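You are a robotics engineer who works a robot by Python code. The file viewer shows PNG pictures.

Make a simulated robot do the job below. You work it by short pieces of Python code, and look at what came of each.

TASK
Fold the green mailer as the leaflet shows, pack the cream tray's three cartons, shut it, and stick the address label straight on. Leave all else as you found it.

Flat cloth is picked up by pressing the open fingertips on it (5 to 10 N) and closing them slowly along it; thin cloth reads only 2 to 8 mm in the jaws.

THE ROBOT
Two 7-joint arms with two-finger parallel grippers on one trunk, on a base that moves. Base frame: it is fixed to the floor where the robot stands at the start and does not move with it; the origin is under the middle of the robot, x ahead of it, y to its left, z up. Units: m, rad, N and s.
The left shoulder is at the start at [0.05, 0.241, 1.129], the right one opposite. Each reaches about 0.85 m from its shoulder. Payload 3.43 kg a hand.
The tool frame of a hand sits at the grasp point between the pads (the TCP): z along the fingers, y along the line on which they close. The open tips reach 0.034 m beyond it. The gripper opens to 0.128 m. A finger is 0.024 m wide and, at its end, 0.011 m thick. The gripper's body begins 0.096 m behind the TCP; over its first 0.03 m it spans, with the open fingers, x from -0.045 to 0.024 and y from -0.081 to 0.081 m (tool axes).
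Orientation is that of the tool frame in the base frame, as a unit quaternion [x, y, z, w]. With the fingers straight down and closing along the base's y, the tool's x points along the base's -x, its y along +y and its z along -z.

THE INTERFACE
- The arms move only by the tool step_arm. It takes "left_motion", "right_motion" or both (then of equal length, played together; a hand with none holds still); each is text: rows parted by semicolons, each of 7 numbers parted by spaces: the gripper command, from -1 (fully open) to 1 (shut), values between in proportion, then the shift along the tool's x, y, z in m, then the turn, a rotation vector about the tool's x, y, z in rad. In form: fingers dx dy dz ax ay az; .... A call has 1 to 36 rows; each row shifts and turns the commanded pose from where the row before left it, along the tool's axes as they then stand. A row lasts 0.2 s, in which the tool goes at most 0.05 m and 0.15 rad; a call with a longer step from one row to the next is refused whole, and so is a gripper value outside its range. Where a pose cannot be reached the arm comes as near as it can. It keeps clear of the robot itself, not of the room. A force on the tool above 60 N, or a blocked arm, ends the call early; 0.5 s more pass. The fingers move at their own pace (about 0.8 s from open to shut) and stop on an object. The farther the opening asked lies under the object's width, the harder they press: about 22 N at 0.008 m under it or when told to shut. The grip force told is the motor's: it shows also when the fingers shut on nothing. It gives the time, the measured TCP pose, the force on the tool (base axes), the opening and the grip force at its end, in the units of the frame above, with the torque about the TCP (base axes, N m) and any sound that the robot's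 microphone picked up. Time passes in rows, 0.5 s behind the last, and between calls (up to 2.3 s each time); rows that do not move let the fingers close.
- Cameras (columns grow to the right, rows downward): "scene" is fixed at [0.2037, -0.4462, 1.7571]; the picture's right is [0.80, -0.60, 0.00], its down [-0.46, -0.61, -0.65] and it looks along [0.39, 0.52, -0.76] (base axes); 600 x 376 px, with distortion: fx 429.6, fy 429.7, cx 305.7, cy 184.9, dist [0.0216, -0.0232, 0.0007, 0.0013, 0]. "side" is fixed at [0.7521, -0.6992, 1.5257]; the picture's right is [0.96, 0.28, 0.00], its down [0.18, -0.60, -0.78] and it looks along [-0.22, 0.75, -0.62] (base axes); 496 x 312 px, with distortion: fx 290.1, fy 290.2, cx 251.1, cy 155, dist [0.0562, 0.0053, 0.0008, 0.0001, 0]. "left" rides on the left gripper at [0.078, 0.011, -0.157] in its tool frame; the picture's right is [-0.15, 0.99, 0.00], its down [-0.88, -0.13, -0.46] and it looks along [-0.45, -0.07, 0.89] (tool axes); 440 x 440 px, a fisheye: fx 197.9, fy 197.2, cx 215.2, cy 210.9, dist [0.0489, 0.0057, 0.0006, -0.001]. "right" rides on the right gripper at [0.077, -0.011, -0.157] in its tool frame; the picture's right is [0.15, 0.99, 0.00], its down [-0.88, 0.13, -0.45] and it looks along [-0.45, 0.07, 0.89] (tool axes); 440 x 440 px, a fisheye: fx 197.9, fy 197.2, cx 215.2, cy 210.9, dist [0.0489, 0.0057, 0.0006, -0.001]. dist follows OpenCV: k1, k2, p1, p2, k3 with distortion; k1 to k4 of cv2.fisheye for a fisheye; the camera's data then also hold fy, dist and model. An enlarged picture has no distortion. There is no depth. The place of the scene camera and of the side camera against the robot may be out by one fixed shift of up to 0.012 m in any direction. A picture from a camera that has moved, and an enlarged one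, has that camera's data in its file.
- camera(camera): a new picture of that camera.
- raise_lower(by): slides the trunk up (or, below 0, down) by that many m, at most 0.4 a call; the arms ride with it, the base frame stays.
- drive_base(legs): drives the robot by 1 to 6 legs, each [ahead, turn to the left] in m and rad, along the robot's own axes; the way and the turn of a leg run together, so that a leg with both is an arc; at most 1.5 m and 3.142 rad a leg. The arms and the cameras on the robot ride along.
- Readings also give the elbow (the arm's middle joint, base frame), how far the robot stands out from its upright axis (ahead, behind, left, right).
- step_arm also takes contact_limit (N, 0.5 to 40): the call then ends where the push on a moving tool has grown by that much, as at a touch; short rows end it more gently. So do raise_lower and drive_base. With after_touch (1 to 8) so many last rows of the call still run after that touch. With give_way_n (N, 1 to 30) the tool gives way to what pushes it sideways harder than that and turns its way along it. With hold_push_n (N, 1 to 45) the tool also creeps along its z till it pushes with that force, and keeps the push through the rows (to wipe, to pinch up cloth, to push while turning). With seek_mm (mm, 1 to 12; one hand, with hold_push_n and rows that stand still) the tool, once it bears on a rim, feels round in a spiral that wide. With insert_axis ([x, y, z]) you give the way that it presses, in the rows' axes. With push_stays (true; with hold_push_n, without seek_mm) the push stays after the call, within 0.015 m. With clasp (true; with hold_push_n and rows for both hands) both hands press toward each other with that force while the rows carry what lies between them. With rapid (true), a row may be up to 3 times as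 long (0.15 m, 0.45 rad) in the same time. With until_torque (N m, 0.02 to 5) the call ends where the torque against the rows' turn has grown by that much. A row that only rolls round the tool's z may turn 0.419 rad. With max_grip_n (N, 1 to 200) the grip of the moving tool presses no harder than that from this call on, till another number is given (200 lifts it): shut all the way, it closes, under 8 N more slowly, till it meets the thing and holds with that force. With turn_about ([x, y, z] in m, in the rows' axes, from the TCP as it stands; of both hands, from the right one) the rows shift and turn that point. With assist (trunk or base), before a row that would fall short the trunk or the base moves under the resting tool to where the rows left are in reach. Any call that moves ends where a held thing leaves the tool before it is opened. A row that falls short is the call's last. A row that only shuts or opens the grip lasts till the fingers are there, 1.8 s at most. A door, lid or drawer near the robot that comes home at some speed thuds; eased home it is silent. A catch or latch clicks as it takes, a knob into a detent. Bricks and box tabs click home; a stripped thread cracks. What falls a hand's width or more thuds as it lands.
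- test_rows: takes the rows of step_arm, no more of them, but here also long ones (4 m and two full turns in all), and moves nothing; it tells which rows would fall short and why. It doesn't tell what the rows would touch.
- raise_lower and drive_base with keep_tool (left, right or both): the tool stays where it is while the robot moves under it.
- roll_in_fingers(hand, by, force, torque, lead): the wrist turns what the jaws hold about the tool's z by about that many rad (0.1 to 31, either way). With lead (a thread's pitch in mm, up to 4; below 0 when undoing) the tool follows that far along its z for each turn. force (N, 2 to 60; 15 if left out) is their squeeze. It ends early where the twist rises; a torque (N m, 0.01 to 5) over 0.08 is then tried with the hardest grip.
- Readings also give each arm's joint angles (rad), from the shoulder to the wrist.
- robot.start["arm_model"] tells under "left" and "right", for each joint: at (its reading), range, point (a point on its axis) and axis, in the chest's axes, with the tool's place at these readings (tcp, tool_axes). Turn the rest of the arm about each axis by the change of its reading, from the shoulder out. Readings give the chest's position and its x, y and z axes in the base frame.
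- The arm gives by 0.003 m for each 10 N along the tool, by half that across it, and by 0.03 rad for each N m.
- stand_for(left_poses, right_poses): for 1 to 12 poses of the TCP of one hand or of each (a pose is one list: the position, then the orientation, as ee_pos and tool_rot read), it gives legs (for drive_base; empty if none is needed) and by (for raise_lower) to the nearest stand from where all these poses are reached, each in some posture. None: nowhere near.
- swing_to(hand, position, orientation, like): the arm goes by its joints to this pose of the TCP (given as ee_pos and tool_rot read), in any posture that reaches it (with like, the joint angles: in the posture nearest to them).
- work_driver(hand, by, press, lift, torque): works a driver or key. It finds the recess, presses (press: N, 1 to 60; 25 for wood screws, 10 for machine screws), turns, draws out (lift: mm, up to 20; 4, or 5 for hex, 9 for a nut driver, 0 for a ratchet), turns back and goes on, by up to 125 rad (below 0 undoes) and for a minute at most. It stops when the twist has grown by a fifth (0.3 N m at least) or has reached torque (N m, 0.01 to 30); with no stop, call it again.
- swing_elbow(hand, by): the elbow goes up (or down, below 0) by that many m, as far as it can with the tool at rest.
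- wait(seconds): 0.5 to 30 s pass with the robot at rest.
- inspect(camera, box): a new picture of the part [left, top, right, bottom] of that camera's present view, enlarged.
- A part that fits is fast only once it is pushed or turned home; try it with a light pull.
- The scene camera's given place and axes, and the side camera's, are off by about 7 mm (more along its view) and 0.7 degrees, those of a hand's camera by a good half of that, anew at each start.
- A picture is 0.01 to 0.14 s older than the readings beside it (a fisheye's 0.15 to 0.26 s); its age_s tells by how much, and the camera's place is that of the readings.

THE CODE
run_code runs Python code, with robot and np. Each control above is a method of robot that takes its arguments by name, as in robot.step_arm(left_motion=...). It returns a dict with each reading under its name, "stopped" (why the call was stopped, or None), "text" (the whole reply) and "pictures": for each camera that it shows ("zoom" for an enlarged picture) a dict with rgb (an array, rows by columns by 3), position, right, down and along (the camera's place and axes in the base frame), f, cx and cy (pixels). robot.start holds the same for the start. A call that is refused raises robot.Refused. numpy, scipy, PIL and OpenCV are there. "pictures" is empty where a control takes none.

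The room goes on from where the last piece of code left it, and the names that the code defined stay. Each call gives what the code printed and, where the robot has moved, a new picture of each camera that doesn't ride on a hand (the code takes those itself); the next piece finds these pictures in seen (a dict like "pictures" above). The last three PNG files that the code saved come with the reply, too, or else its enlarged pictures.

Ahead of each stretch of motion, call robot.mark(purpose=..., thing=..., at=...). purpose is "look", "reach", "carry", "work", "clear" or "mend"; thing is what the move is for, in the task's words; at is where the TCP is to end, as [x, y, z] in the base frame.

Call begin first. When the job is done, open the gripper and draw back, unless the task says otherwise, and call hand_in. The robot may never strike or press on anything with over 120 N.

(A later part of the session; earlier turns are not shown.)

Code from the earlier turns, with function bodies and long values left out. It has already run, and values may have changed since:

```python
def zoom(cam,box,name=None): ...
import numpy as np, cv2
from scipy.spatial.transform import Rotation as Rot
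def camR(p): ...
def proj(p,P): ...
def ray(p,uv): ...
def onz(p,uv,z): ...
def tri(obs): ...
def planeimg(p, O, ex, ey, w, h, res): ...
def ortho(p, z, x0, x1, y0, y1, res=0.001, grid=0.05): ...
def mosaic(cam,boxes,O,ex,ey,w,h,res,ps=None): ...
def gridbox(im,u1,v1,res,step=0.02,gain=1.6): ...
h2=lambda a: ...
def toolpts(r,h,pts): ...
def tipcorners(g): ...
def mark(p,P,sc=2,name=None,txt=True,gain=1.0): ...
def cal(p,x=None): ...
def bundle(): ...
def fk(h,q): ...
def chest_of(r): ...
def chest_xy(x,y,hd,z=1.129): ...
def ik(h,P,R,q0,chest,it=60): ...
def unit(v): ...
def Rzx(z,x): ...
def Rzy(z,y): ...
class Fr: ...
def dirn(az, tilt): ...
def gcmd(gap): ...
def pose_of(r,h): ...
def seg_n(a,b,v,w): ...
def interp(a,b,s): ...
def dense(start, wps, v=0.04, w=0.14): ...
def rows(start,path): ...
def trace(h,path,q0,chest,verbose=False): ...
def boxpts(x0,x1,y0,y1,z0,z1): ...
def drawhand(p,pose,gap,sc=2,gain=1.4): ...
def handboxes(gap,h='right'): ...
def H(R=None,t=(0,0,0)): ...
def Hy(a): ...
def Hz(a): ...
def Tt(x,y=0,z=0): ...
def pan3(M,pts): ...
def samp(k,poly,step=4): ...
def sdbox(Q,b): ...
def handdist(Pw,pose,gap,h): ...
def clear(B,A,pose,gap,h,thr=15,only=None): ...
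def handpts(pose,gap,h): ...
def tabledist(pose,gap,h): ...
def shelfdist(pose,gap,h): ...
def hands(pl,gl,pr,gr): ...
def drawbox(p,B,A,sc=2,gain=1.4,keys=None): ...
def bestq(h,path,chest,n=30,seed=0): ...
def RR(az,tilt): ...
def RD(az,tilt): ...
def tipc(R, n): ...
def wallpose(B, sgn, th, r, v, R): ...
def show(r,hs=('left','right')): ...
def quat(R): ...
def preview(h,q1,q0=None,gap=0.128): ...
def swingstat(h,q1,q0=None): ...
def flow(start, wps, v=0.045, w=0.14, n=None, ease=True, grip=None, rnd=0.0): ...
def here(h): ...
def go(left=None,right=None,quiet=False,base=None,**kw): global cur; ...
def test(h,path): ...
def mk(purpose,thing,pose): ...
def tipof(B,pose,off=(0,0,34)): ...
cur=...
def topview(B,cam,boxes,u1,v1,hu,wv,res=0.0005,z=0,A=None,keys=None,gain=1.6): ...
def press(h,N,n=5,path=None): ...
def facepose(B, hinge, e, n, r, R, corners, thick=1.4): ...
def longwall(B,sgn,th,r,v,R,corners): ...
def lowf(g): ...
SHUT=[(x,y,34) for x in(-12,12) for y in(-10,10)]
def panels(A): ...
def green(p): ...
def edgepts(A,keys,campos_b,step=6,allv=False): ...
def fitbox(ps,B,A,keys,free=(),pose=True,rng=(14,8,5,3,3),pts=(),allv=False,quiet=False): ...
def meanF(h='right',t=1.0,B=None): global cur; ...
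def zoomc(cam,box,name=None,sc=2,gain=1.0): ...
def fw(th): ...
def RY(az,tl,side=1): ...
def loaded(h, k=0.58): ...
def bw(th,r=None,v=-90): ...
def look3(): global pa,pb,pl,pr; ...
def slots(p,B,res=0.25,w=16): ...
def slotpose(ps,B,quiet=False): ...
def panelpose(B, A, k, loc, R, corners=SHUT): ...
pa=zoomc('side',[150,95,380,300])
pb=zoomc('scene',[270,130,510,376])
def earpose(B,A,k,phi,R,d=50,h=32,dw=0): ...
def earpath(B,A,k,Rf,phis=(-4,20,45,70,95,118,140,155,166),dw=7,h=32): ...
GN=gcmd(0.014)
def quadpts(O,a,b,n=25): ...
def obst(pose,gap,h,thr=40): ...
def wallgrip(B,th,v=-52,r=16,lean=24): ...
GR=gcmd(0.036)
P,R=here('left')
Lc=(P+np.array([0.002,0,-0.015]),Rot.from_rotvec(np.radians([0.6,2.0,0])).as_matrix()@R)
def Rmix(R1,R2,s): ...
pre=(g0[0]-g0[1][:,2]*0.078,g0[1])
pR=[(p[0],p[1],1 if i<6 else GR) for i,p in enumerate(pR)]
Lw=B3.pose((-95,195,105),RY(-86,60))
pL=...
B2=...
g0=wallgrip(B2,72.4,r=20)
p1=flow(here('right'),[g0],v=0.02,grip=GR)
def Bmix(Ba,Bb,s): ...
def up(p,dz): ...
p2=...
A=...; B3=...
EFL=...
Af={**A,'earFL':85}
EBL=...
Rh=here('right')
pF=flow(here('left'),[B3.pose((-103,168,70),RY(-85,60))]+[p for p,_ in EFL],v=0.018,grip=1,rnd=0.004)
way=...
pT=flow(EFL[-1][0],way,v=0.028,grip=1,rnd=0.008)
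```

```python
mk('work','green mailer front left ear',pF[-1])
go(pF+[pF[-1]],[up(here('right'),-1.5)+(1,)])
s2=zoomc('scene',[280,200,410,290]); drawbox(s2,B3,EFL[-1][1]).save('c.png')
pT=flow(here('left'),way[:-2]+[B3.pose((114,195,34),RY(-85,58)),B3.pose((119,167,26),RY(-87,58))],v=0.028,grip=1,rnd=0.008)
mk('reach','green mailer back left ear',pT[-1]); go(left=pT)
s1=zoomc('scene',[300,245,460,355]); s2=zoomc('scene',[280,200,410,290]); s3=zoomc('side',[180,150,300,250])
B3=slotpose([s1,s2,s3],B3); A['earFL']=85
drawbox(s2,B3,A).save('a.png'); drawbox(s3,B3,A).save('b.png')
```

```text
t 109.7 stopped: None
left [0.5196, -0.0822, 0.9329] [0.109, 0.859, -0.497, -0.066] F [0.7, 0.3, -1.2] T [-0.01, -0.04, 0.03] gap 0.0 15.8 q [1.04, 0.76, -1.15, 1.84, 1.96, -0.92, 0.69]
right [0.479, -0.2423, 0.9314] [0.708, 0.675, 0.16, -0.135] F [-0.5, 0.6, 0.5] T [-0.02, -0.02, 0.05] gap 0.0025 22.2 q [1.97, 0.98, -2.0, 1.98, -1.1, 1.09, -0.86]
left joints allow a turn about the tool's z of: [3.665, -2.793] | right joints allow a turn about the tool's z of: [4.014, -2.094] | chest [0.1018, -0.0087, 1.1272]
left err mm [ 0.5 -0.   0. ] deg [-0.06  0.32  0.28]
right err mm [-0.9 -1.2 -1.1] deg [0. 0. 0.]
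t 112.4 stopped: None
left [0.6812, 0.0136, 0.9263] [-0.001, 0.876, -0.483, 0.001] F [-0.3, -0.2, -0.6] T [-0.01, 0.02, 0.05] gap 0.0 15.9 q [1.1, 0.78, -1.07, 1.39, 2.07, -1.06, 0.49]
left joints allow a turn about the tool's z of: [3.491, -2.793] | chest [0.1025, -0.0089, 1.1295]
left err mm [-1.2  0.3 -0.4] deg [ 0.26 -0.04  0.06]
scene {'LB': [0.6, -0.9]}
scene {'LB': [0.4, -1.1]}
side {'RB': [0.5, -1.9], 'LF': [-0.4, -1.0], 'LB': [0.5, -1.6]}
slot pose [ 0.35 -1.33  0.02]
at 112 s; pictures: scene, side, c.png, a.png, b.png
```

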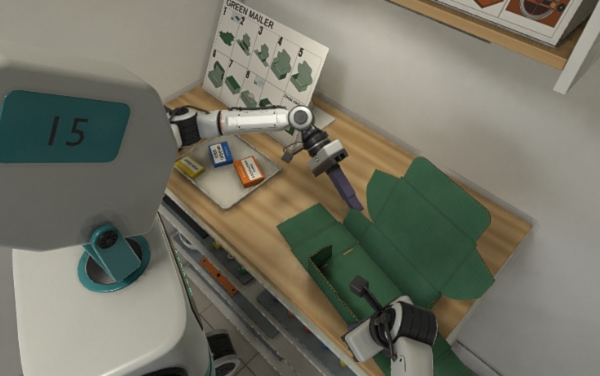

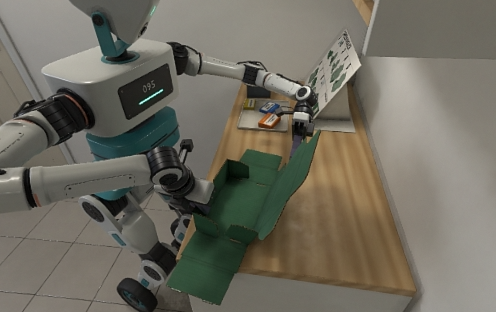

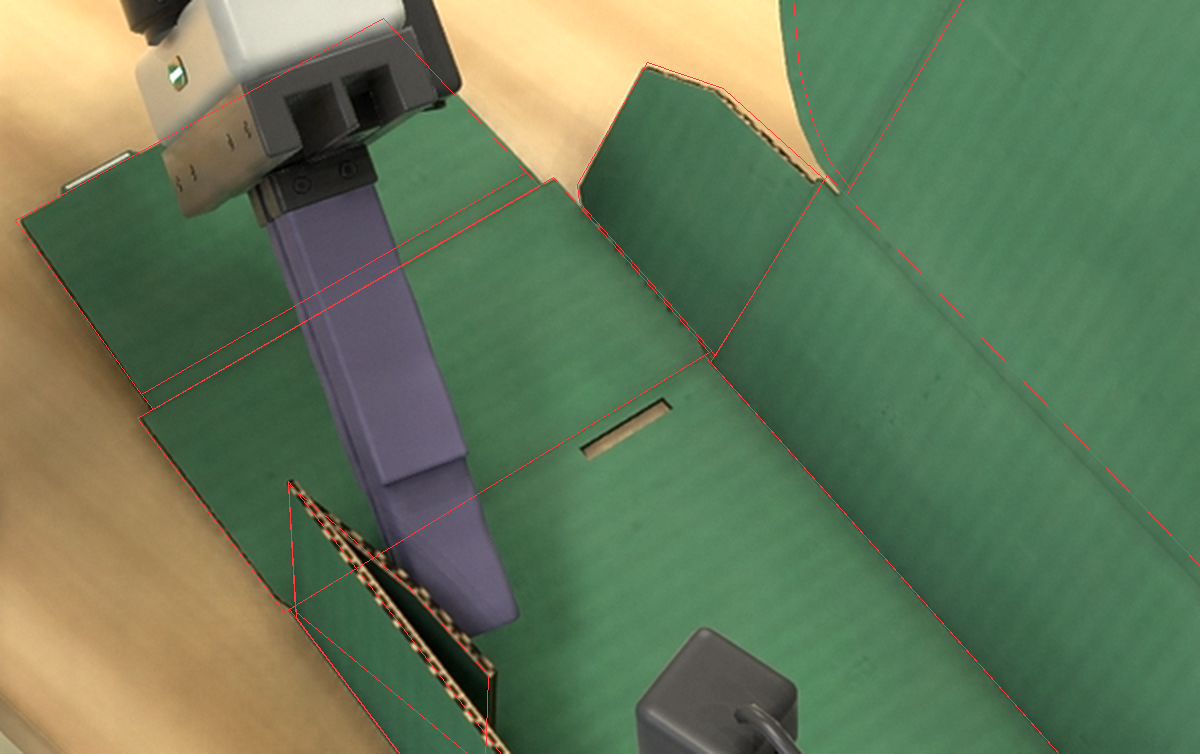

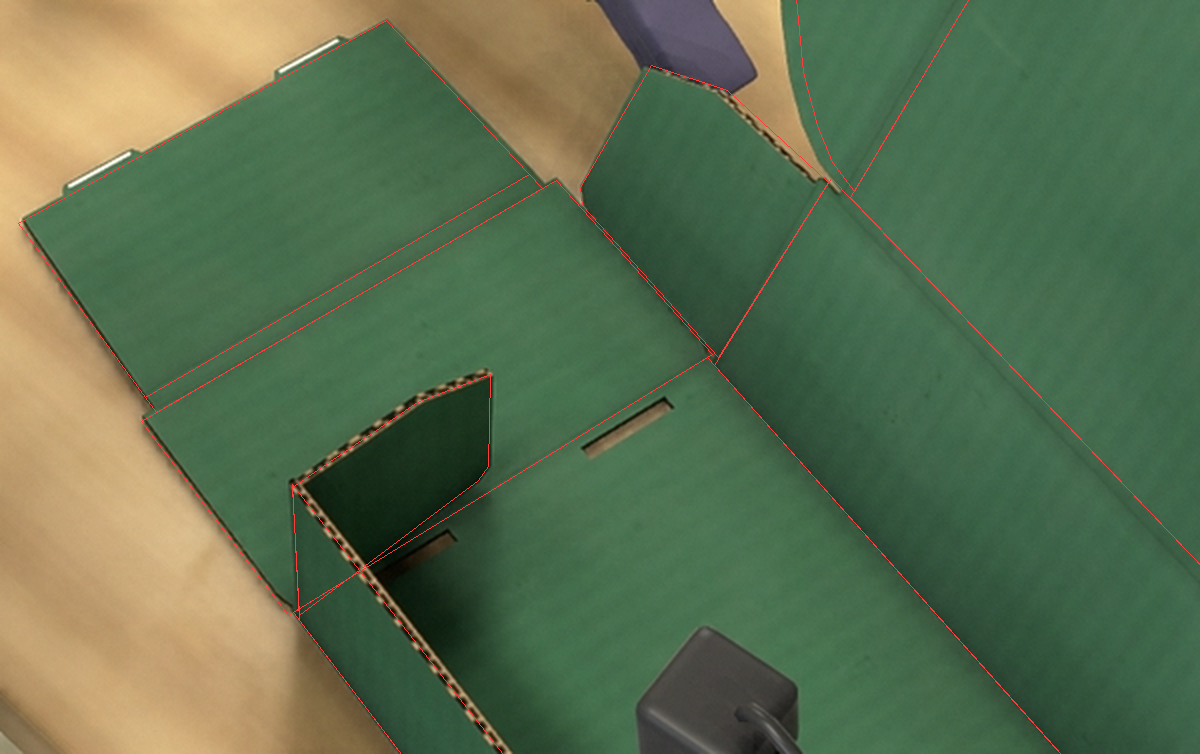

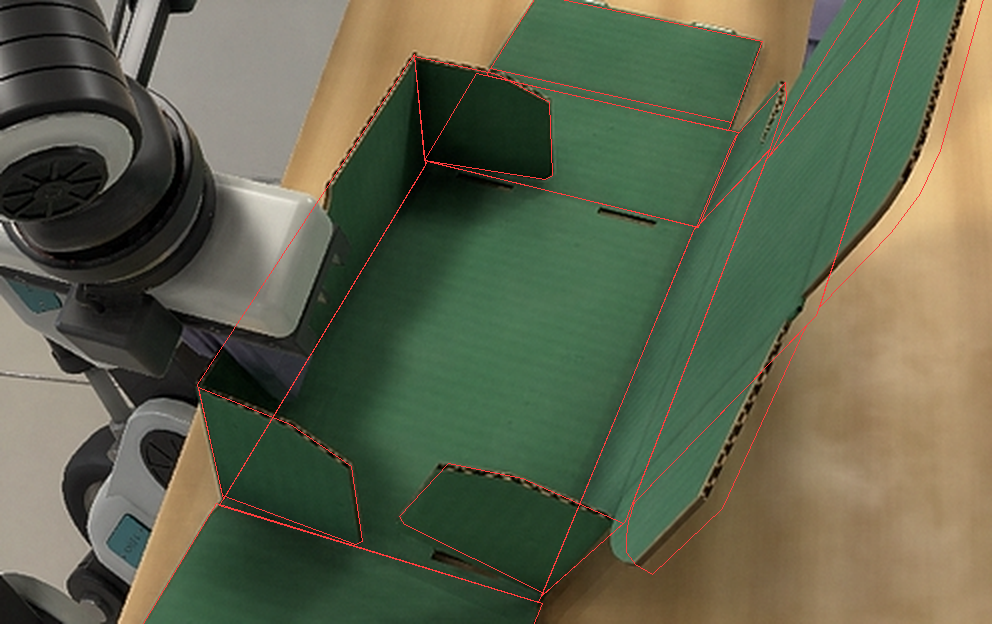

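```python
A['back']=64.5
EBL=[earpose(B3,A,'earBL',ph,RY(-np.interp(ph,[0,90,139,166],[88,88,84,78]),58),h=np.interp(ph,[0,60],[44,34]),dw=2) for ph in (20,45,70,95,118,140,155,168)]
pB=flow(here('left'),[p for p,_ in EBL],v=0.017,grip=1,rnd=0.004)
def bwL(B,th,r=48,v=94): return longwall(B,1,th,r,v,RY(-96,70),SHUT)
way=[B3.pose((50,75,48),RY(-84,58)),B3.pose((40,100,50),RY(-88,60)),B3.pose((48,140,46),RY(-90,64)),B3.pose((105,135,32),RY(-94,70)),B3.pose((122,122,30),RY(-96,70)),bwL(B3,56)]
pT=flow(EBL[-1][0],way,v=0.024,grip=1,rnd=0.006); Ab={**A,'earBL':85,'back':62}
for p in pT: print(tipof(B3,p),tabledist(p,0,'left'),clear(B3,Ab,p,0,'left',thr=12),obst(p,0,'left',60))
for th in (62,75,91): print(tipof(B3,bwL(B3,th)),tabledist(bwL(B3,th),0,'left'),clear(B3,{**Ab,'back':th},bwL(B3,th),0,'left',thr=12))
if test('left',pB+pT):
    mk('work','green mailer back left ear',pB[-1]); go(left=pB+[pB[-1]])
    s2=zoomc('scene',[300,190,440,290]); drawbox(s2,B3,EBL[-1][1]).save('c.png')
```

```text
[58.2 63.9 43.8] 37.2 {'earBL': (np.float64(-8.5), 'fing+')} {}
[46.5 83.8 48.7] 42.0 {'earBL': (np.float64(-6.3), 'tip+')} {}
[ 41.1 105.4  49.4] 42.6 {'earBL': (np.float64(-6.4), 'tip-')} {}
[ 45.5 127.2  47.3] 40.2 {'earBL': (np.float64(5.9), 'tip-')} {}
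[ 56.9 139.2  43.8] 36.5 {} {}
[ 78.3 137.3  38.5] 30.8 {} {'leaflet': (np.float64(54.4), 'wrist')}
[ 99.7 135.4  33.3] 19.9 {} {'leaflet': (np.float64(38.1), 'wrist')}
[118.1 124.8  30.4] 15.6 {} {'leaflet': (np.float64(46.4), 'wrist')}
[115.8 104.9  28.9] 14.1 {'back': (np.float64(7.5), 'tip-'), 'earBL': (np.float64(7.5), 'tip-')} {}
[111.8  94.   28.2] 13.4 {'back': (np.float64(3.5), 'tip-'), 'earBL': (np.float64(3.5), 'tip-')} {}
[107.6  94.   31. ] 16.1 {'back': (np.float64(-1.2), 'tip-'), 'earBL': (np.float64(-1.2), 'tip-'), 'flapL': (np.float64(10.8), 'fing-')}
[97.7 94.  35.6] 20.8 {'back': (np.float64(0.2), 'tip-'), 'earBL': (np.float64(0.3), 'tip-')}
[84.2 94.  45.4] 30.6 {'back': (np.float64(0.5), 'tip-'), 'earBL': (np.float64(2.0), 'tip+'), 'lid': (np.float64(10.7), 'tip-'), 'flapL': (np.float64(9.7), 'fing-')}
left 22 rows: every row is in reach
t 115.3 stopped: None
left [0.6173, -0.0983, 0.9426] [-0.067, 0.871, -0.486, 0.04] F [0.0, 0.5, 0.5] T [0.01, 0.01, -0.02] gap 0.0 15.6 q [1.16, 0.72, -1.24, 1.78, 1.6, -0.7, 1.18]
left joints allow a turn about the tool's z of: [4.189, -1.745] | chest [0.1019, -0.008, 1.1315]
left err mm [-1.3 -0.4  1.6] deg [-0.3  -0.31 -0.17]
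at 115 s; pictures: scene, side, c.png
```

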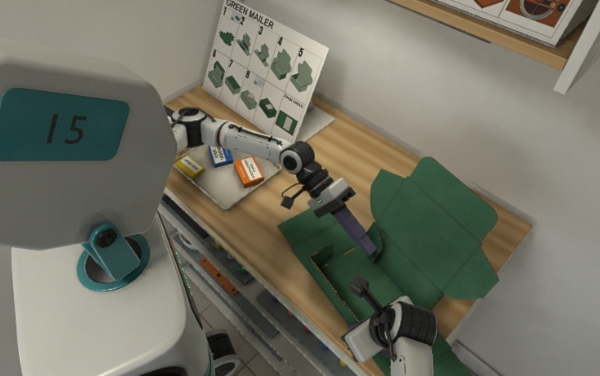

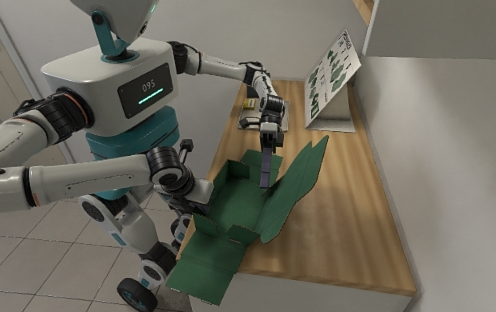

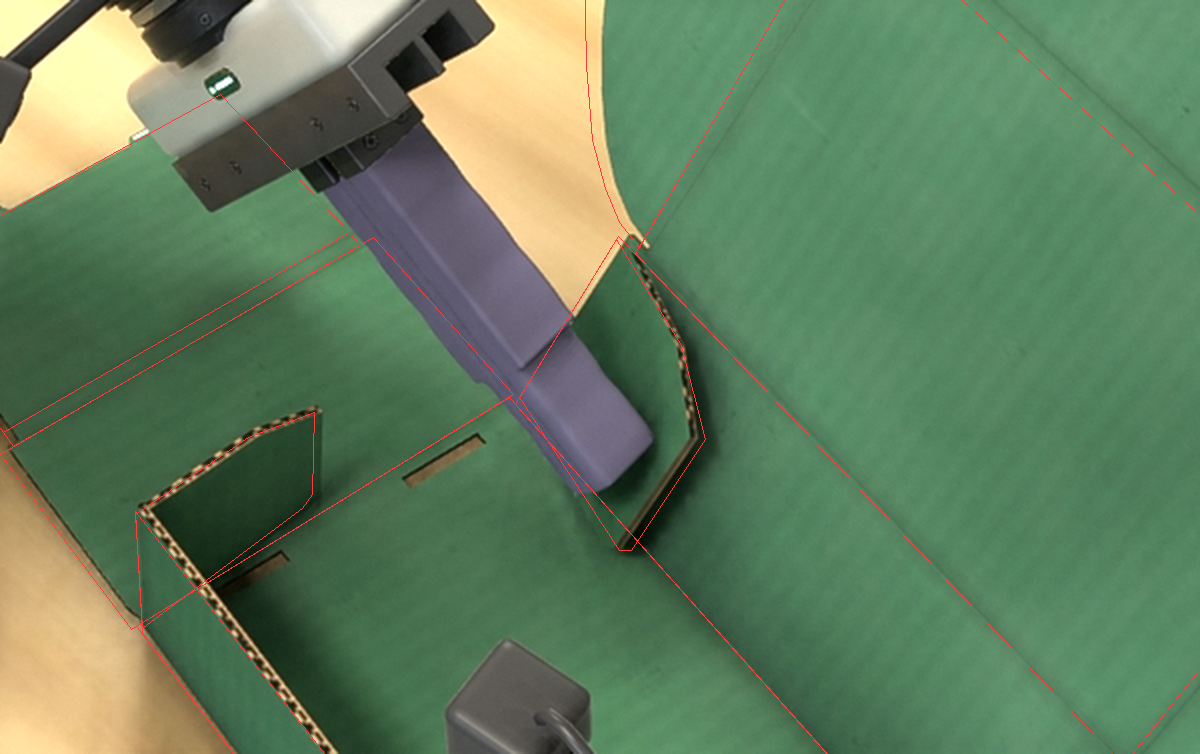

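```python
way=way[:-2]+[B3.pose((124,124,28),RY(-96,70)),bwL(B3,52)]
pT=flow(here('left'),way,v=0.024,grip=1,rnd=0.006); print(min(tabledist(p,0,'left') for p in pT))
pN=flow(pT[-1],[bwL(B3,t) for t in (65,80,93)],v=0.011,grip=1)
mk('work','green mailer back wall',pN[-1]); go(left=pT+pN+[pN[-1]]*2); print(np.array(cur['left_mean force'])@B3.R); show(cur,['right'])
s1=zoomc('scene',[300,245,460,355]); s2=zoomc('scene',[280,200,410,290]); s3=zoomc('side',[180,150,300,250])
B3=slotpose([s1,s2,s3],B3); look3(); A.update(earBL=83,back=90)
_,A=fitbox([pa,pb],B3,A,['tuck','flapL','flapR'],free=['back','lid'],pose=False,rng=(15,8,4,3,3))
drawbox(pb,B3,A).save('a.png'); drawbox(pa,B3,A).save('b.png')
```

```text
11.3
t 118.8 stopped: None
left [0.6483, -0.055, 0.9418] [0.061, 0.818, -0.57, -0.044] F [0.5, -0.3, -0.2] T [0.0, 0.0, 0.05] gap 0.0 16.1 q [1.03, 0.64, -1.01, 1.34, 2.21, -1.07, 0.32]
left joints allow a turn about the tool's z of: [3.316, -2.967] | chest [0.1019, -0.0101, 1.1292]
left err mm [0.9 1.4 0. ] deg [0.27 0.1  0.26]
[ 0.87857562 -0.34612842 -0.32      ]
t 118.8 stopped: None
right [0.479, -0.2422, 0.9313] [0.705, 0.677, 0.159, -0.137] F [-0.3, 0.5, -0.1] T [-0.06, 0.04, 0.15] gap 0.0025 22.1 q [1.97, 0.98, -2.0, 1.97, -1.1, 1.09, -0.86]
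left joints allow a turn about the tool's z of: [3.316, -2.967] | chest [0.1019, -0.0101, 1.1292]
scene {'LB': [-1.5, 1.4]}
scene {'LB': [-1.6, 1.2]}
side {'LF': [-2.2, 0.5]}
slot pose [-0.68  0.91  0.59]
fit d(u,v,deg) [0. 0. 0.] {'back': 93.1, 'lid': -2.8} n 149 med 1.29
at 119 s; pictures: scene, side, a.png, b.png
```

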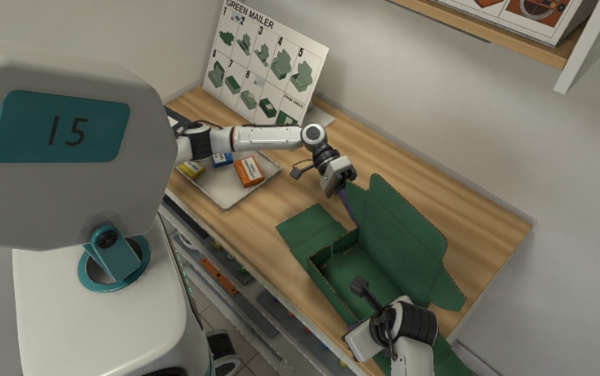

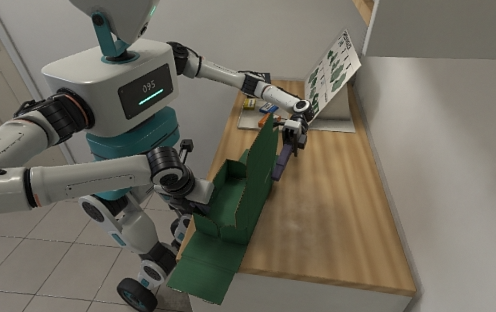

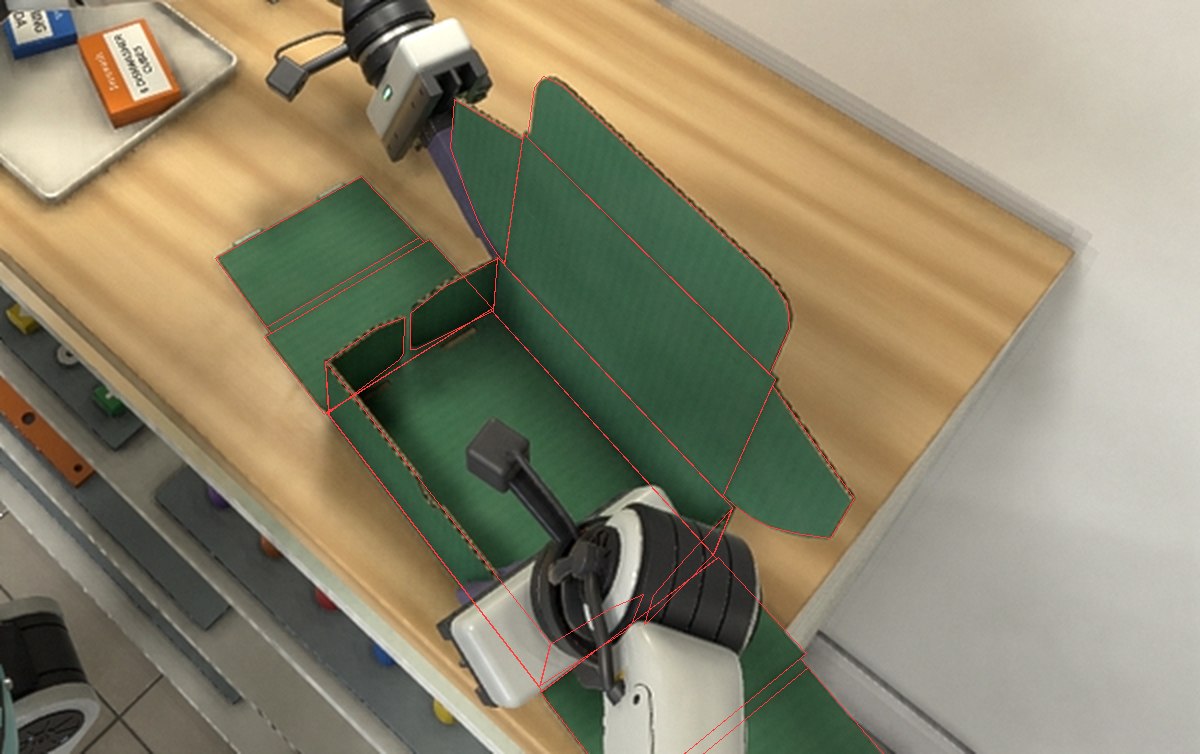

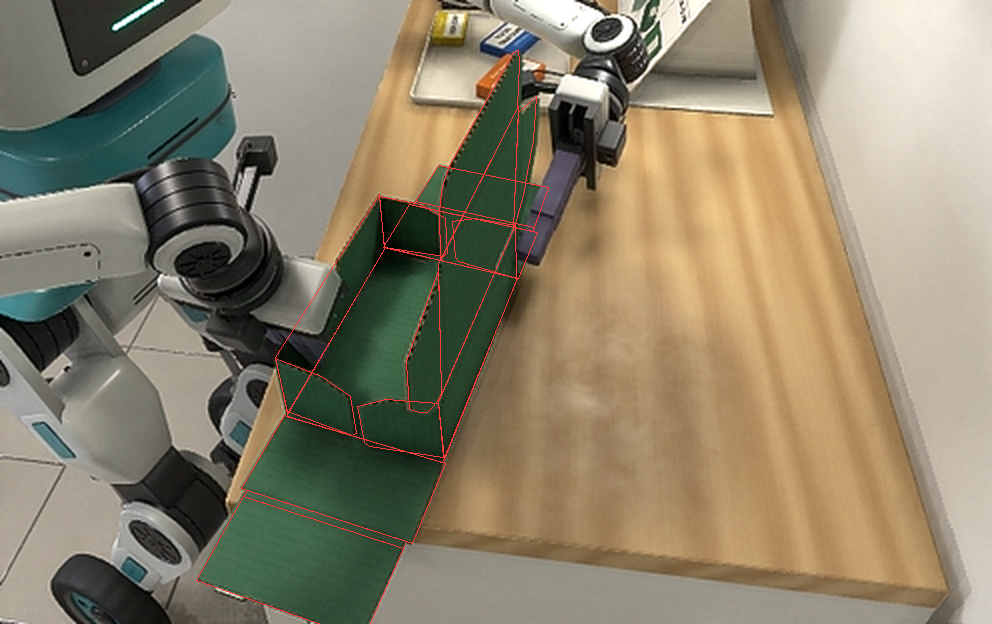

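```python
def rotabout(pose,pt,axis,deg):
    Q=Rot.from_rotvec(unit(axis)*np.radians(deg)).as_matrix(); return (pt+Q@(pose[0]-pt),Q@pose[1])
class Fr3(Fr):
    def __init__(s,O,R,a=0): s.O=O; s.R=R; s.a=a
def tilted(B,deg,side=1):
    O,R=rotabout((B.O,B.R),B.w((0,-113*side,-2.8)),B.R[:,0],deg*side); return Fr3(O,R,B.a)
def endpose(B,S,ang,s,R,corners,u=0):
    A2={'out'+S:ang[0],'strip'+S:ang[1],'in'+S:ang[2]}; sg=-1 if S=='L' else 1
    return panelpose(B,A2,'in'+S,(s,sg*u),R,corners),A2
def upf(g): return [(x,-g/2-y,34) for x in(-12,12) for y in(0,10)]
A.update(back=84,lid=0,front=88.7)
Rh=here('right'); Bt=tilted(B3,10); Rt=rotabout(Rh,B3.w((0,-113,-2.8)),B3.R[:,0],10)
Lu=B3.pose((0,232,17),RY(-90,62))
way=[B3.pose((100,112,42),RY(-96,70)),B3.pose((112,190,50),RY(-92,64)),B3.pose((104,275,55),RY(-84,60)),B3.pose((45,296,45),RY(-86,60)),B3.pose((0,288,24),RY(-90,62)),Lu]
pL=flow(here('left'),way,v=0.03,grip=1,rnd=0.012)
for p in pL: print(tipof(B3,p),tabledist(p,0,'left'),clear(Bt,A,p,0,'left',thr=14),obst(p,0,'left',45))
test('left',pL)
```

```text
[ 94.  104.9  44.2] 29.6 {'floor': (np.float64(9.8), 'tip+'), 'back': (np.float64(7.4), 'tip-'), 'earBL': (np.float64(7.3), 'tip-'), 'outL': (np.float64(8.0), 'tip+')} {}
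[103.1 132.1  44. ] 33.1 {} {'leaflet': (np.float64(43.8), 'wrist')}
[107.6 161.6  47.1] 39.7 {} {'leaflet': (np.float64(25.6), 'wrist')}
[111.2 191.1  49.9] 42.7 {} {'leaflet': (np.float64(28.9), 'wrist')}
[109.1 220.7  51.8] 44.7 {} {'leaflet': (np.float64(37.8), 'wrist')}
[106.3 250.3  53.5] 46.6 {} {}
[ 98.1 275.7  53.9] 47.1 {} {}
[ 71.3 286.6  49.5] 42.6 {} {}
[ 43.5 294.4  43.5] 36.7 {} {'tray': (np.float64(40.6), 'body'), 'orange': (np.float64(33.1), 'body')}
[ 16.2 290.9  31.5] 24.6 {} {'tray': (np.float64(27.5), 'body'), 'orange': (np.float64(15.2), 'body')}
[ -0.  276.   22.5] 15.5 {} {'tray': (np.float64(20.9), 'body'), 'orange': (np.float64(4.7), 'body')}
[ -0.  246.7  18.8] 11.8 {} {'tray': (np.float64(12.0), 'body'), 'orange': (np.float64(5.7), 'body')}
[  0. 232.  17.] 10.0 {'inL': (np.float64(11.1), 'fing-')} {'tray': (np.float64(17.2), 'body'), 'orange': (np.float64(11.0), 'body')}
left 13 rows: every row is in reach
at 119 s; pictures: scene, side
```

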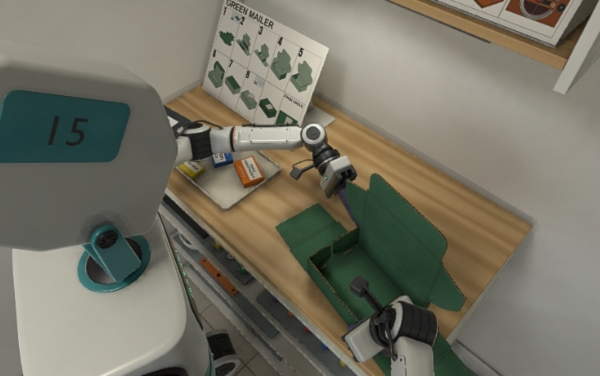

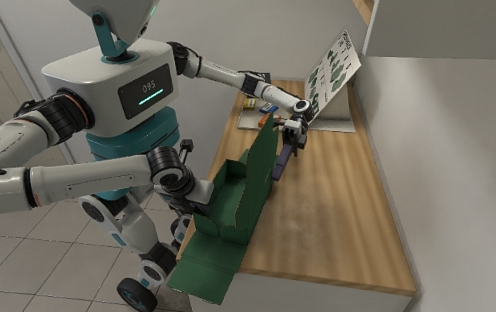

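```python
GAM=12; Bt=tilted(B3,GAM); Rt=rotabout(Rh,B3.w((0,-113,-2.8)),B3.R[:,0],GAM)
Lu=B3.pose((0,226,22),RY(-90,58))
way=[B3.pose((101,114,42),RY(-93,68)),B3.pose((106,180,38),RY(-83,62)),B3.pose((96,226,25),RY(-82,58)),Lu]
pL=flow(here('left'),way,v=0.026,grip=1,rnd=0.012)
pR=[Rh+(1,)]+[rotabout(Rh,B3.w((0,-113,-2.8)),B3.R[:,0],GAM*s)+(1,) for s in (0.12,0.37,0.63,0.88,1)]
for i,p in enumerate(pL): print(tipof(B3,p),tabledist(p,0,'left'),clear(tilted(B3,GAM*([0,.12,.37,.63,.88]+[1]*20)[i]),A,p,0,'left',thr=14),obst(p,0,'left',45))
if test('left',pL) and test('right',pR):
    mk('reach','green mailer left end wall',Lu)
    go(pL[:7],pR); look3()
    Bt2,A=fitbox([pa,pb],Bt,A,['tuck','flapL','flapR','inL'],free=['back','lid','outL'],pose=False,rng=(15,8,4,3,3)) if False else (Bt,A)
    drawbox(pb,Bt,{**A,'outR':GAM}).save('a.png'); drawbox(pa,Bt,{**A,'outR':GAM}).save('b.png')
```

```text
[ 93.2 104.   44.6] 32.6 {'back': (np.float64(2.6), 'tip-'), 'earBL': (np.float64(2.9), 'tip-'), 'flapL': (np.float64(13.1), 'fing-')} {}
[102.  127.4  41.2] 33.7 {} {}
[104.  153.4  39.6] 32.3 {} {}
[105.  179.4  37.3] 30.3 {} {}
[100.7 204.3  31.1] 24.3 {} {}
[ 91.  224.   25.4] 18.8 {'inL': (np.float64(10.8), 'fing-')} {}
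[ 66.2 225.9  24.1] 17.4 {'inL': (np.float64(10.3), 'fing-')} {'tray': (np.float64(43.3), 'body')}
[ 39.7 225.9  23.2] 16.6 {'inL': (np.float64(11.3), 'fing-')} {'tray': (np.float64(39.6), 'body'), 'orange': (np.float64(35.4), 'body')}
[ 13.2 226.   22.4] 15.8 {'inL': (np.float64(12.3), 'fing-')} {'tray': (np.float64(35.9), 'body'), 'orange': (np.float64(29.5), 'body')}
[  0. 226.  22.] 15.4 {'inL': (np.float64(12.7), 'fing-')} {'tray': (np.float64(34.1), 'body'), 'orange': (np.float64(28.9), 'body')}
left 10 rows: every row is in reach
right 6 rows: every row is in reach
t 120.8 stopped: None
left [0.6289, 0.0753, 0.9247] [-0.023, 0.874, -0.485, 0.014] F [0.1, -0.7, 0.1] T [-0.02, 0.0, 0.01] gap 0.0 15.9 q [0.94, 1.06, -1.0, 1.68, 2.12, -0.98, 0.5]
right [0.4786, -0.2537, 0.94] [0.69, 0.656, 0.23, -0.201] F [-0.2, 0.3, 1.4] T [-0.16, -0.07, 0.04] gap 0.0025 22.5 q [1.88, 1.11, -1.95, 1.93, -0.95, 1.06, -1.08]
left joints allow a turn about the tool's z of: [3.665, -2.618] | right joints allow a turn about the tool's z of: [4.363, -1.92] | chest [0.1027, -0.0092, 1.1318]
left err mm [ 0.5  0.1 -0.1] deg [-0.05 -0.13 -0.14]
right err mm [0.1 0.2 0.6] deg [-0.67 -0.18 -0.51]
at 121 s; pictures: scene, side, a.png, b.png
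```

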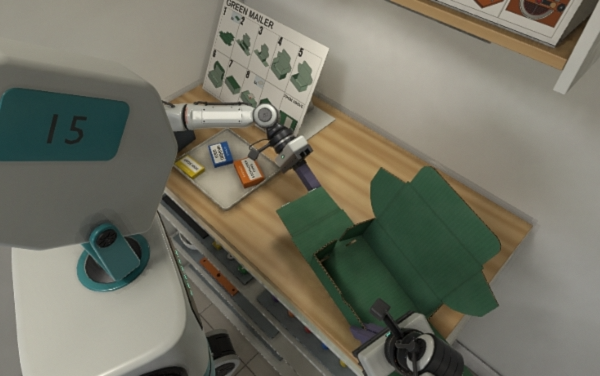

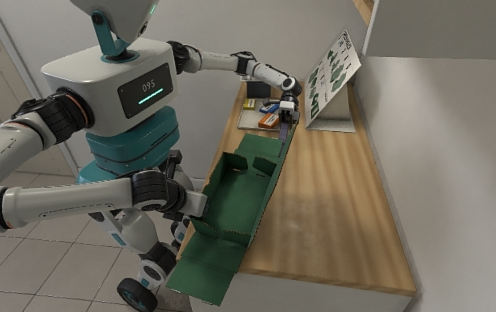

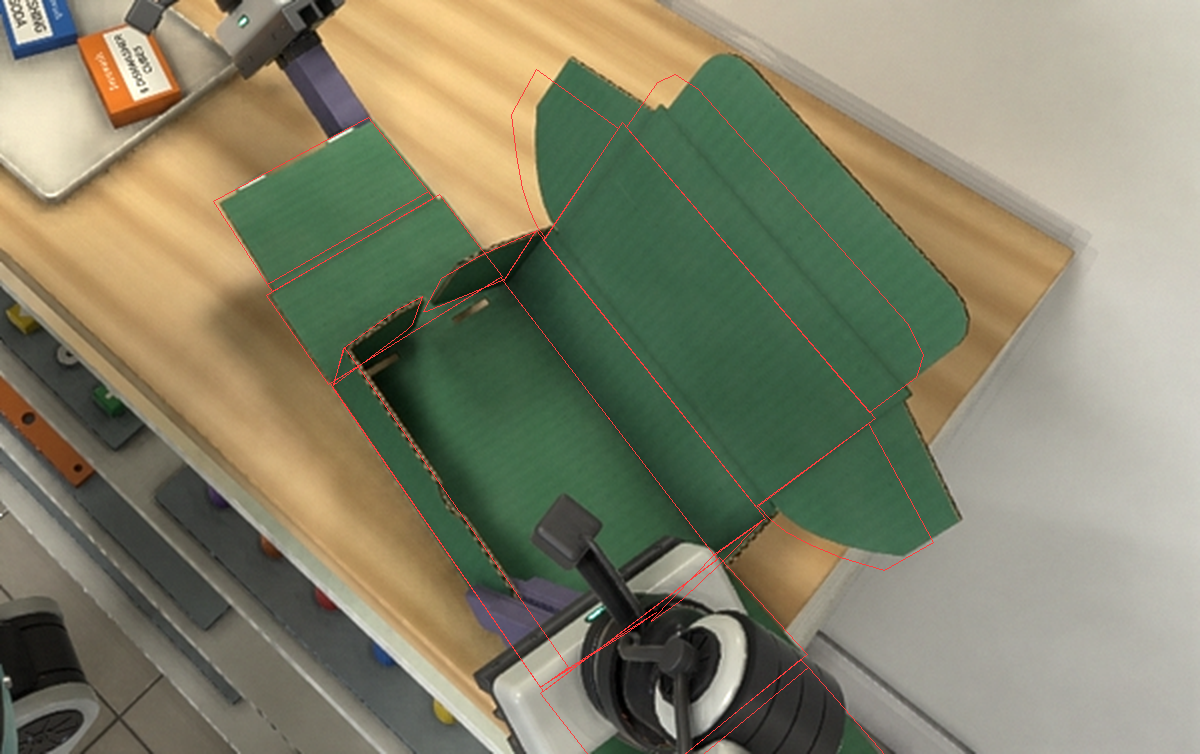

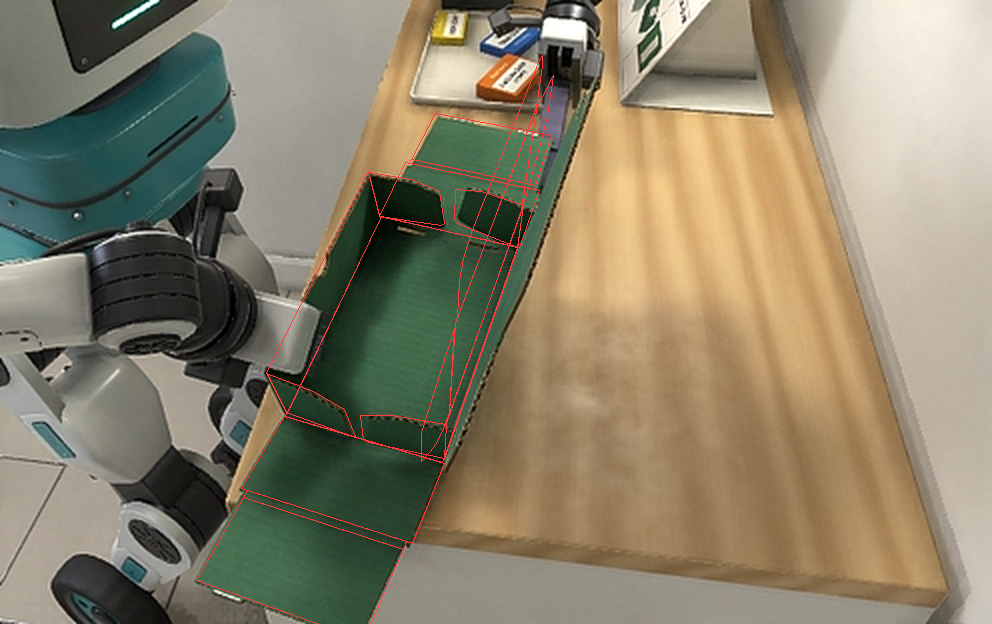

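```python
A['back']=76
Lq,Aq=endpose(B3,'L',(30,2,1),33,RY(-90,58),SHUT); print(tipof(B3,Lq))
p1=flow(here('left'),[Lu],v=0.026,grip=1)
p2=flow(Lu,[Lq],n=5,grip=1)
Rn=here('right'); pR=[Rn+(1,)]*len(p1)+flow(Rn,[rotabout(Rh,B3.w((0,-113,-2.8)),B3.R[:,0],GAM*s) for s in (0.75,0.5,0.25,0)],n=5,grip=1)
mk('work','green mailer left end wall',Lq); go(p1+p2,pR)
s1=zoomc('scene',[300,245,460,355]); s2=zoomc('scene',[280,200,410,290]); s3=zoomc('side',[180,150,300,250])
B3=slotpose([s1,s2,s3],B3); look3(); A.update(Aq)
_,A=fitbox([pa,pb],B3,A,['tuck','flapL','flapR','inL','outL'],free=['back','lid','outL'],pose=False,rng=(15,8,4,3,3))
drawbox(pb,B3,A).save('a.png'); drawbox(s3,B3,A).save('b.png')
```

```text
[  0.  216.1  47.2]
t 122.7 stopped: None
left [0.5641, 0.0689, 0.9462] [0.015, 0.876, -0.482, -0.011] F [-0.2, 0.1, -2.3] T [0.06, 0.01, -0.04] gap 0.0 15.8 q [0.96, 1.18, -1.01, 1.91, 2.16, -0.96, 0.55]
right [0.4813, -0.2429, 0.9314] [0.704, 0.676, 0.164, -0.142] F [0.8, -0.1, 3.4] T [0.2, -0.04, -0.07] gap 0.0025 22.1 q [1.97, 0.98, -2.0, 1.97, -1.08, 1.08, -0.88]
left joints allow a turn about the tool's z of: [3.665, -2.618] | right joints allow a turn about the tool's z of: [4.189, -2.094] | chest [0.1009, -0.0097, 1.1303]
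left err mm [-0.5  0.9 -1.7] deg [0.36 0.26 0.18]
right err mm [ 2.3 -0.7  0.1] deg [ 0.83 -0.02  0.01]
scene {'LB': [1.9, 1.0]}
scene {'LB': [1.9, 0.8]}
side {'LF': [-2.1, 3.0]}
slot pose [-2.09  1.93 -1.41]
fit d(u,v,deg) [0. 0. 0.] {'back': 72.0, 'lid': 2.7, 'outL': 28.1} n 250 med 0.91
at 123 s; pictures: scene, side, a.png, b.png
```

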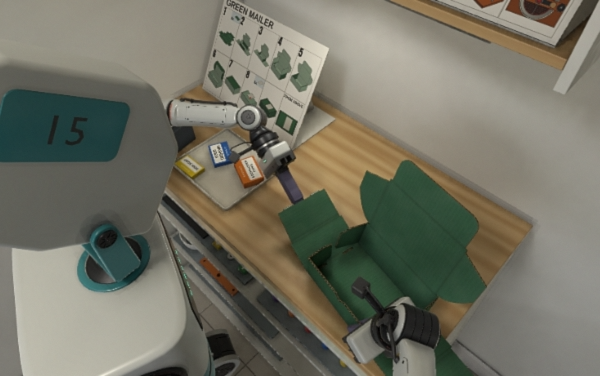

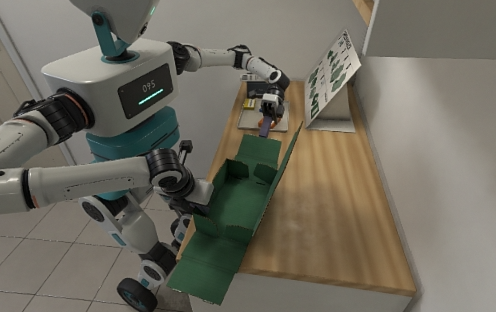

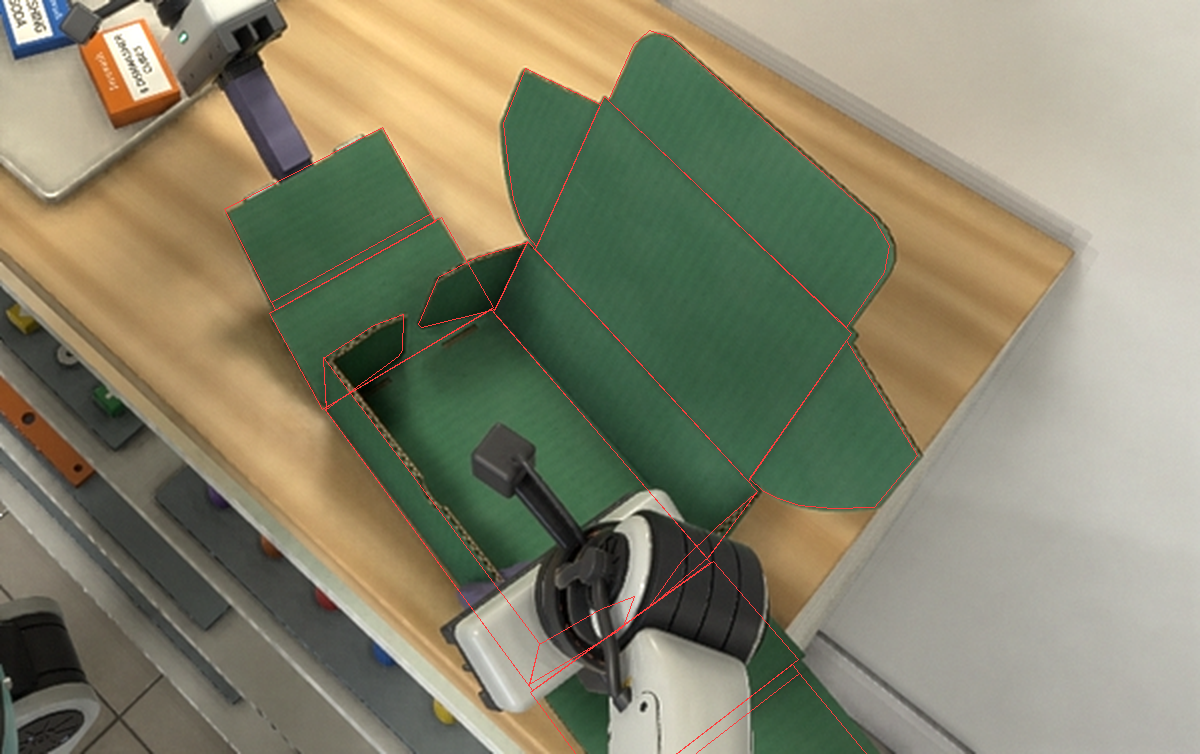

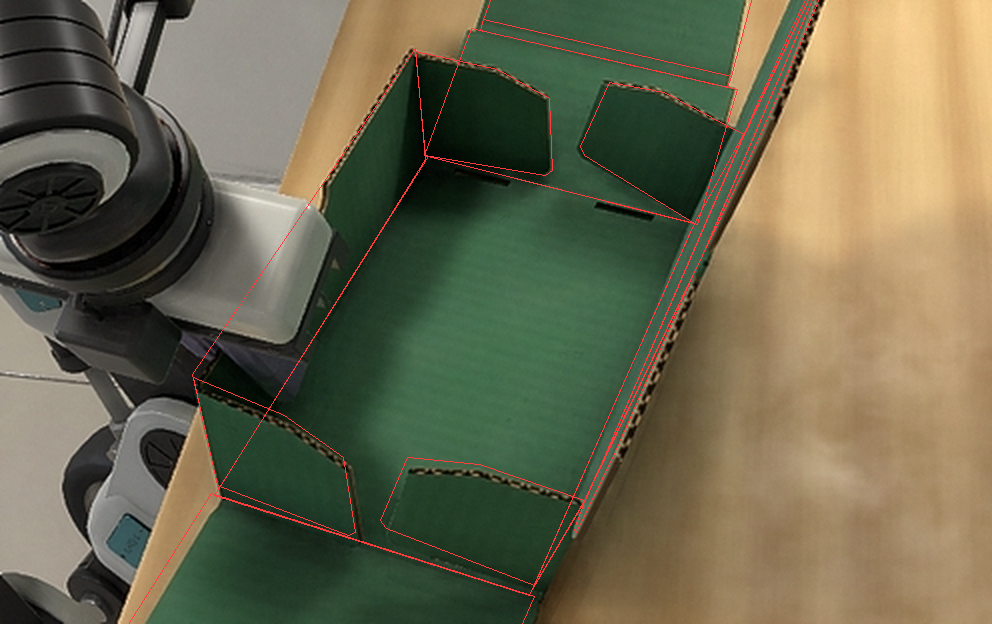

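```python
cur=robot.wait(seconds=1.0); print(np.array(cur['left_mean force'])@B3.R,np.array(cur['right_mean force'])@B3.R,cur['right_wrist_torque'])
print(np.degrees(Rot.from_matrix(here('right')[1]@Rh[1].T).as_rotvec()),(here('right')[0]-Rh[0])*1000)
pl=zoomc('left',[90,70,350,300],'a.png',gain=1.5)
```

```text
[-0.32699023 -0.21160668 -1.19      ] [ 0.51189585 -0.16722034  2.63      ] [0.2, -0.06, -0.07]
[ 0.82614388 -0.01857276  0.00940103] [ 2.3 -0.7  0.1]
at 124 s; pictures: scene, side, a.png
```

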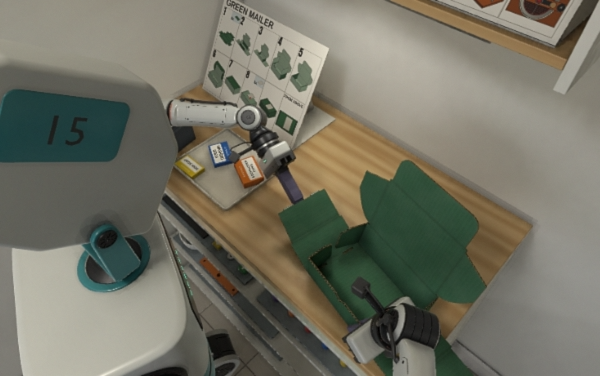

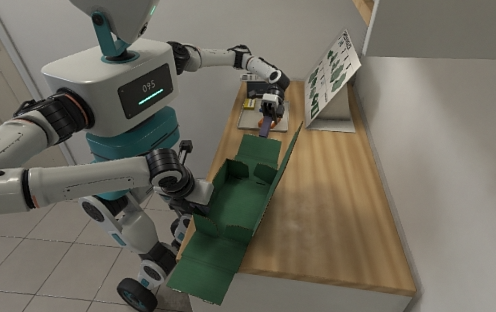

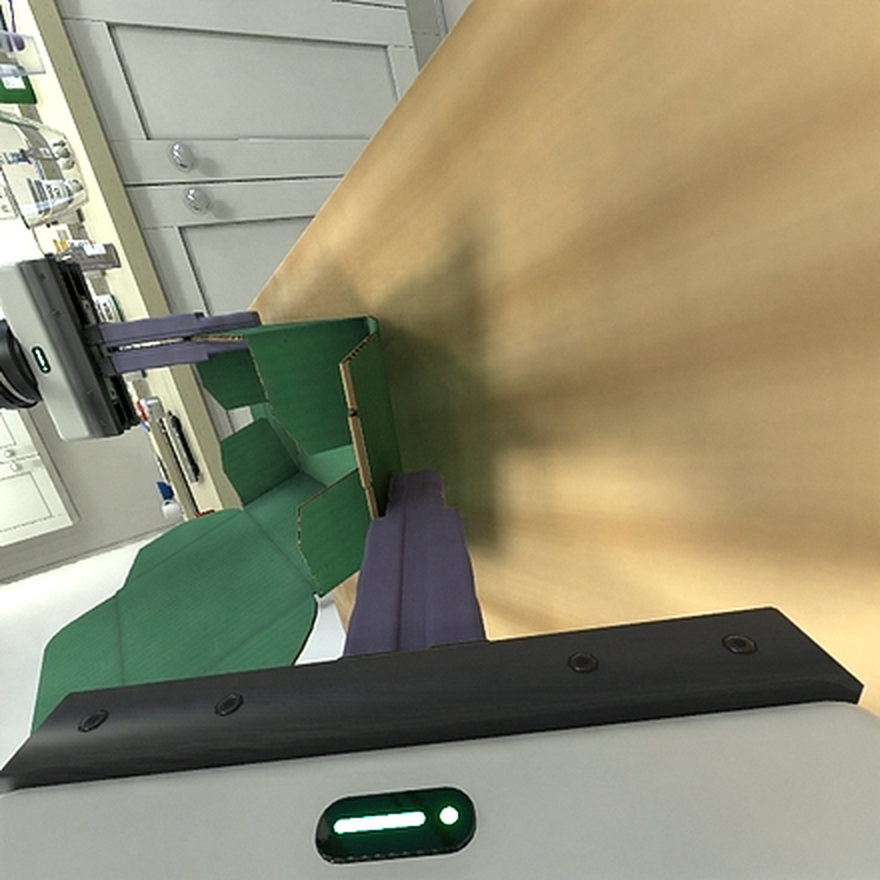

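```python
B3=Fr([0.5545,-0.1772,0.8827],np.radians(-2.6))
Lo=B3.pose((0,238,19),RY(-90,58)); print(obst(Lo,0,'left'),tabledist(Lo,0,'left'))
Rn=here('right'); 
mk('clear','green mailer left end wall',Lo)
go(flow(here('left'),[Lo],n=3,grip=1,ease=False)+[Lo+(1,)],[Rn+(1,)]*2+[Rn+(gcmd(0.03),)]*2)
s1=zoomc('scene',[300,245,460,355]); s2=zoomc('scene',[280,200,410,290]); s3=zoomc('side',[180,150,300,270])
B3=slotpose([s1,s2,s3],B3); look3(); A.update(outL=17,stripL=0,inL=0,front=83,back=74)
_,A=fitbox([pa,pb],B3,A,['tuck','flapL','flapR','inL','outL','front'],free=['back','lid','outL','front'],pose=False,rng=(15,8,4,3,3))
drawbox(pb,B3,A).save('a.png'); drawbox(s3,B3,A).save('b.png')
```

```text
{'tray': (np.float64(25.7), 'body'), 'orange': (np.float64(20.2), 'body')} 12.4
t 124.7 stopped: None
left [0.5661, 0.088, 0.9207] [0.019, 0.874, -0.485, -0.01] F [-0.3, 0.1, 0.3] T [0.0, 0.01, -0.02] gap 0.0 15.4 q [0.88, 1.2, -1.0, 1.86, 2.21, -0.96, 0.41]
right [0.4781, -0.2432, 0.9323] [0.705, 0.676, 0.163, -0.14] F [0.1, -0.2, -0.1] T [0.0, 0.0, -0.02] gap 0.0297 0.0 q [1.97, 0.99, -2.01, 1.97, -1.09, 1.08, -0.88]
left joints allow a turn about the tool's z of: [3.491, -2.793] | right joints allow a turn about the tool's z of: [4.189, -2.094] | chest [0.1011, -0.0097, 1.1302]
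left err mm [-0.5 -1.4  1. ] deg [-0.05 -0.05  0.14]
right err mm [-3.2 -0.3  0.9] deg [-0.26 -0.06 -0.1 ]
scene {'LB': [1.2, 0.9]}
scene {'LB': [1.4, 0.7]}
side {}
slot pose [ 1.31  0.83 -0.  ]
fit d(u,v,deg) [0. 0. 0.] {'back': 74.3, 'lid': 0.8, 'outL': 16.4, 'front': 82.5} n 289 med 0.74
at 125 s; pictures: scene, side, a.png, b.png
```

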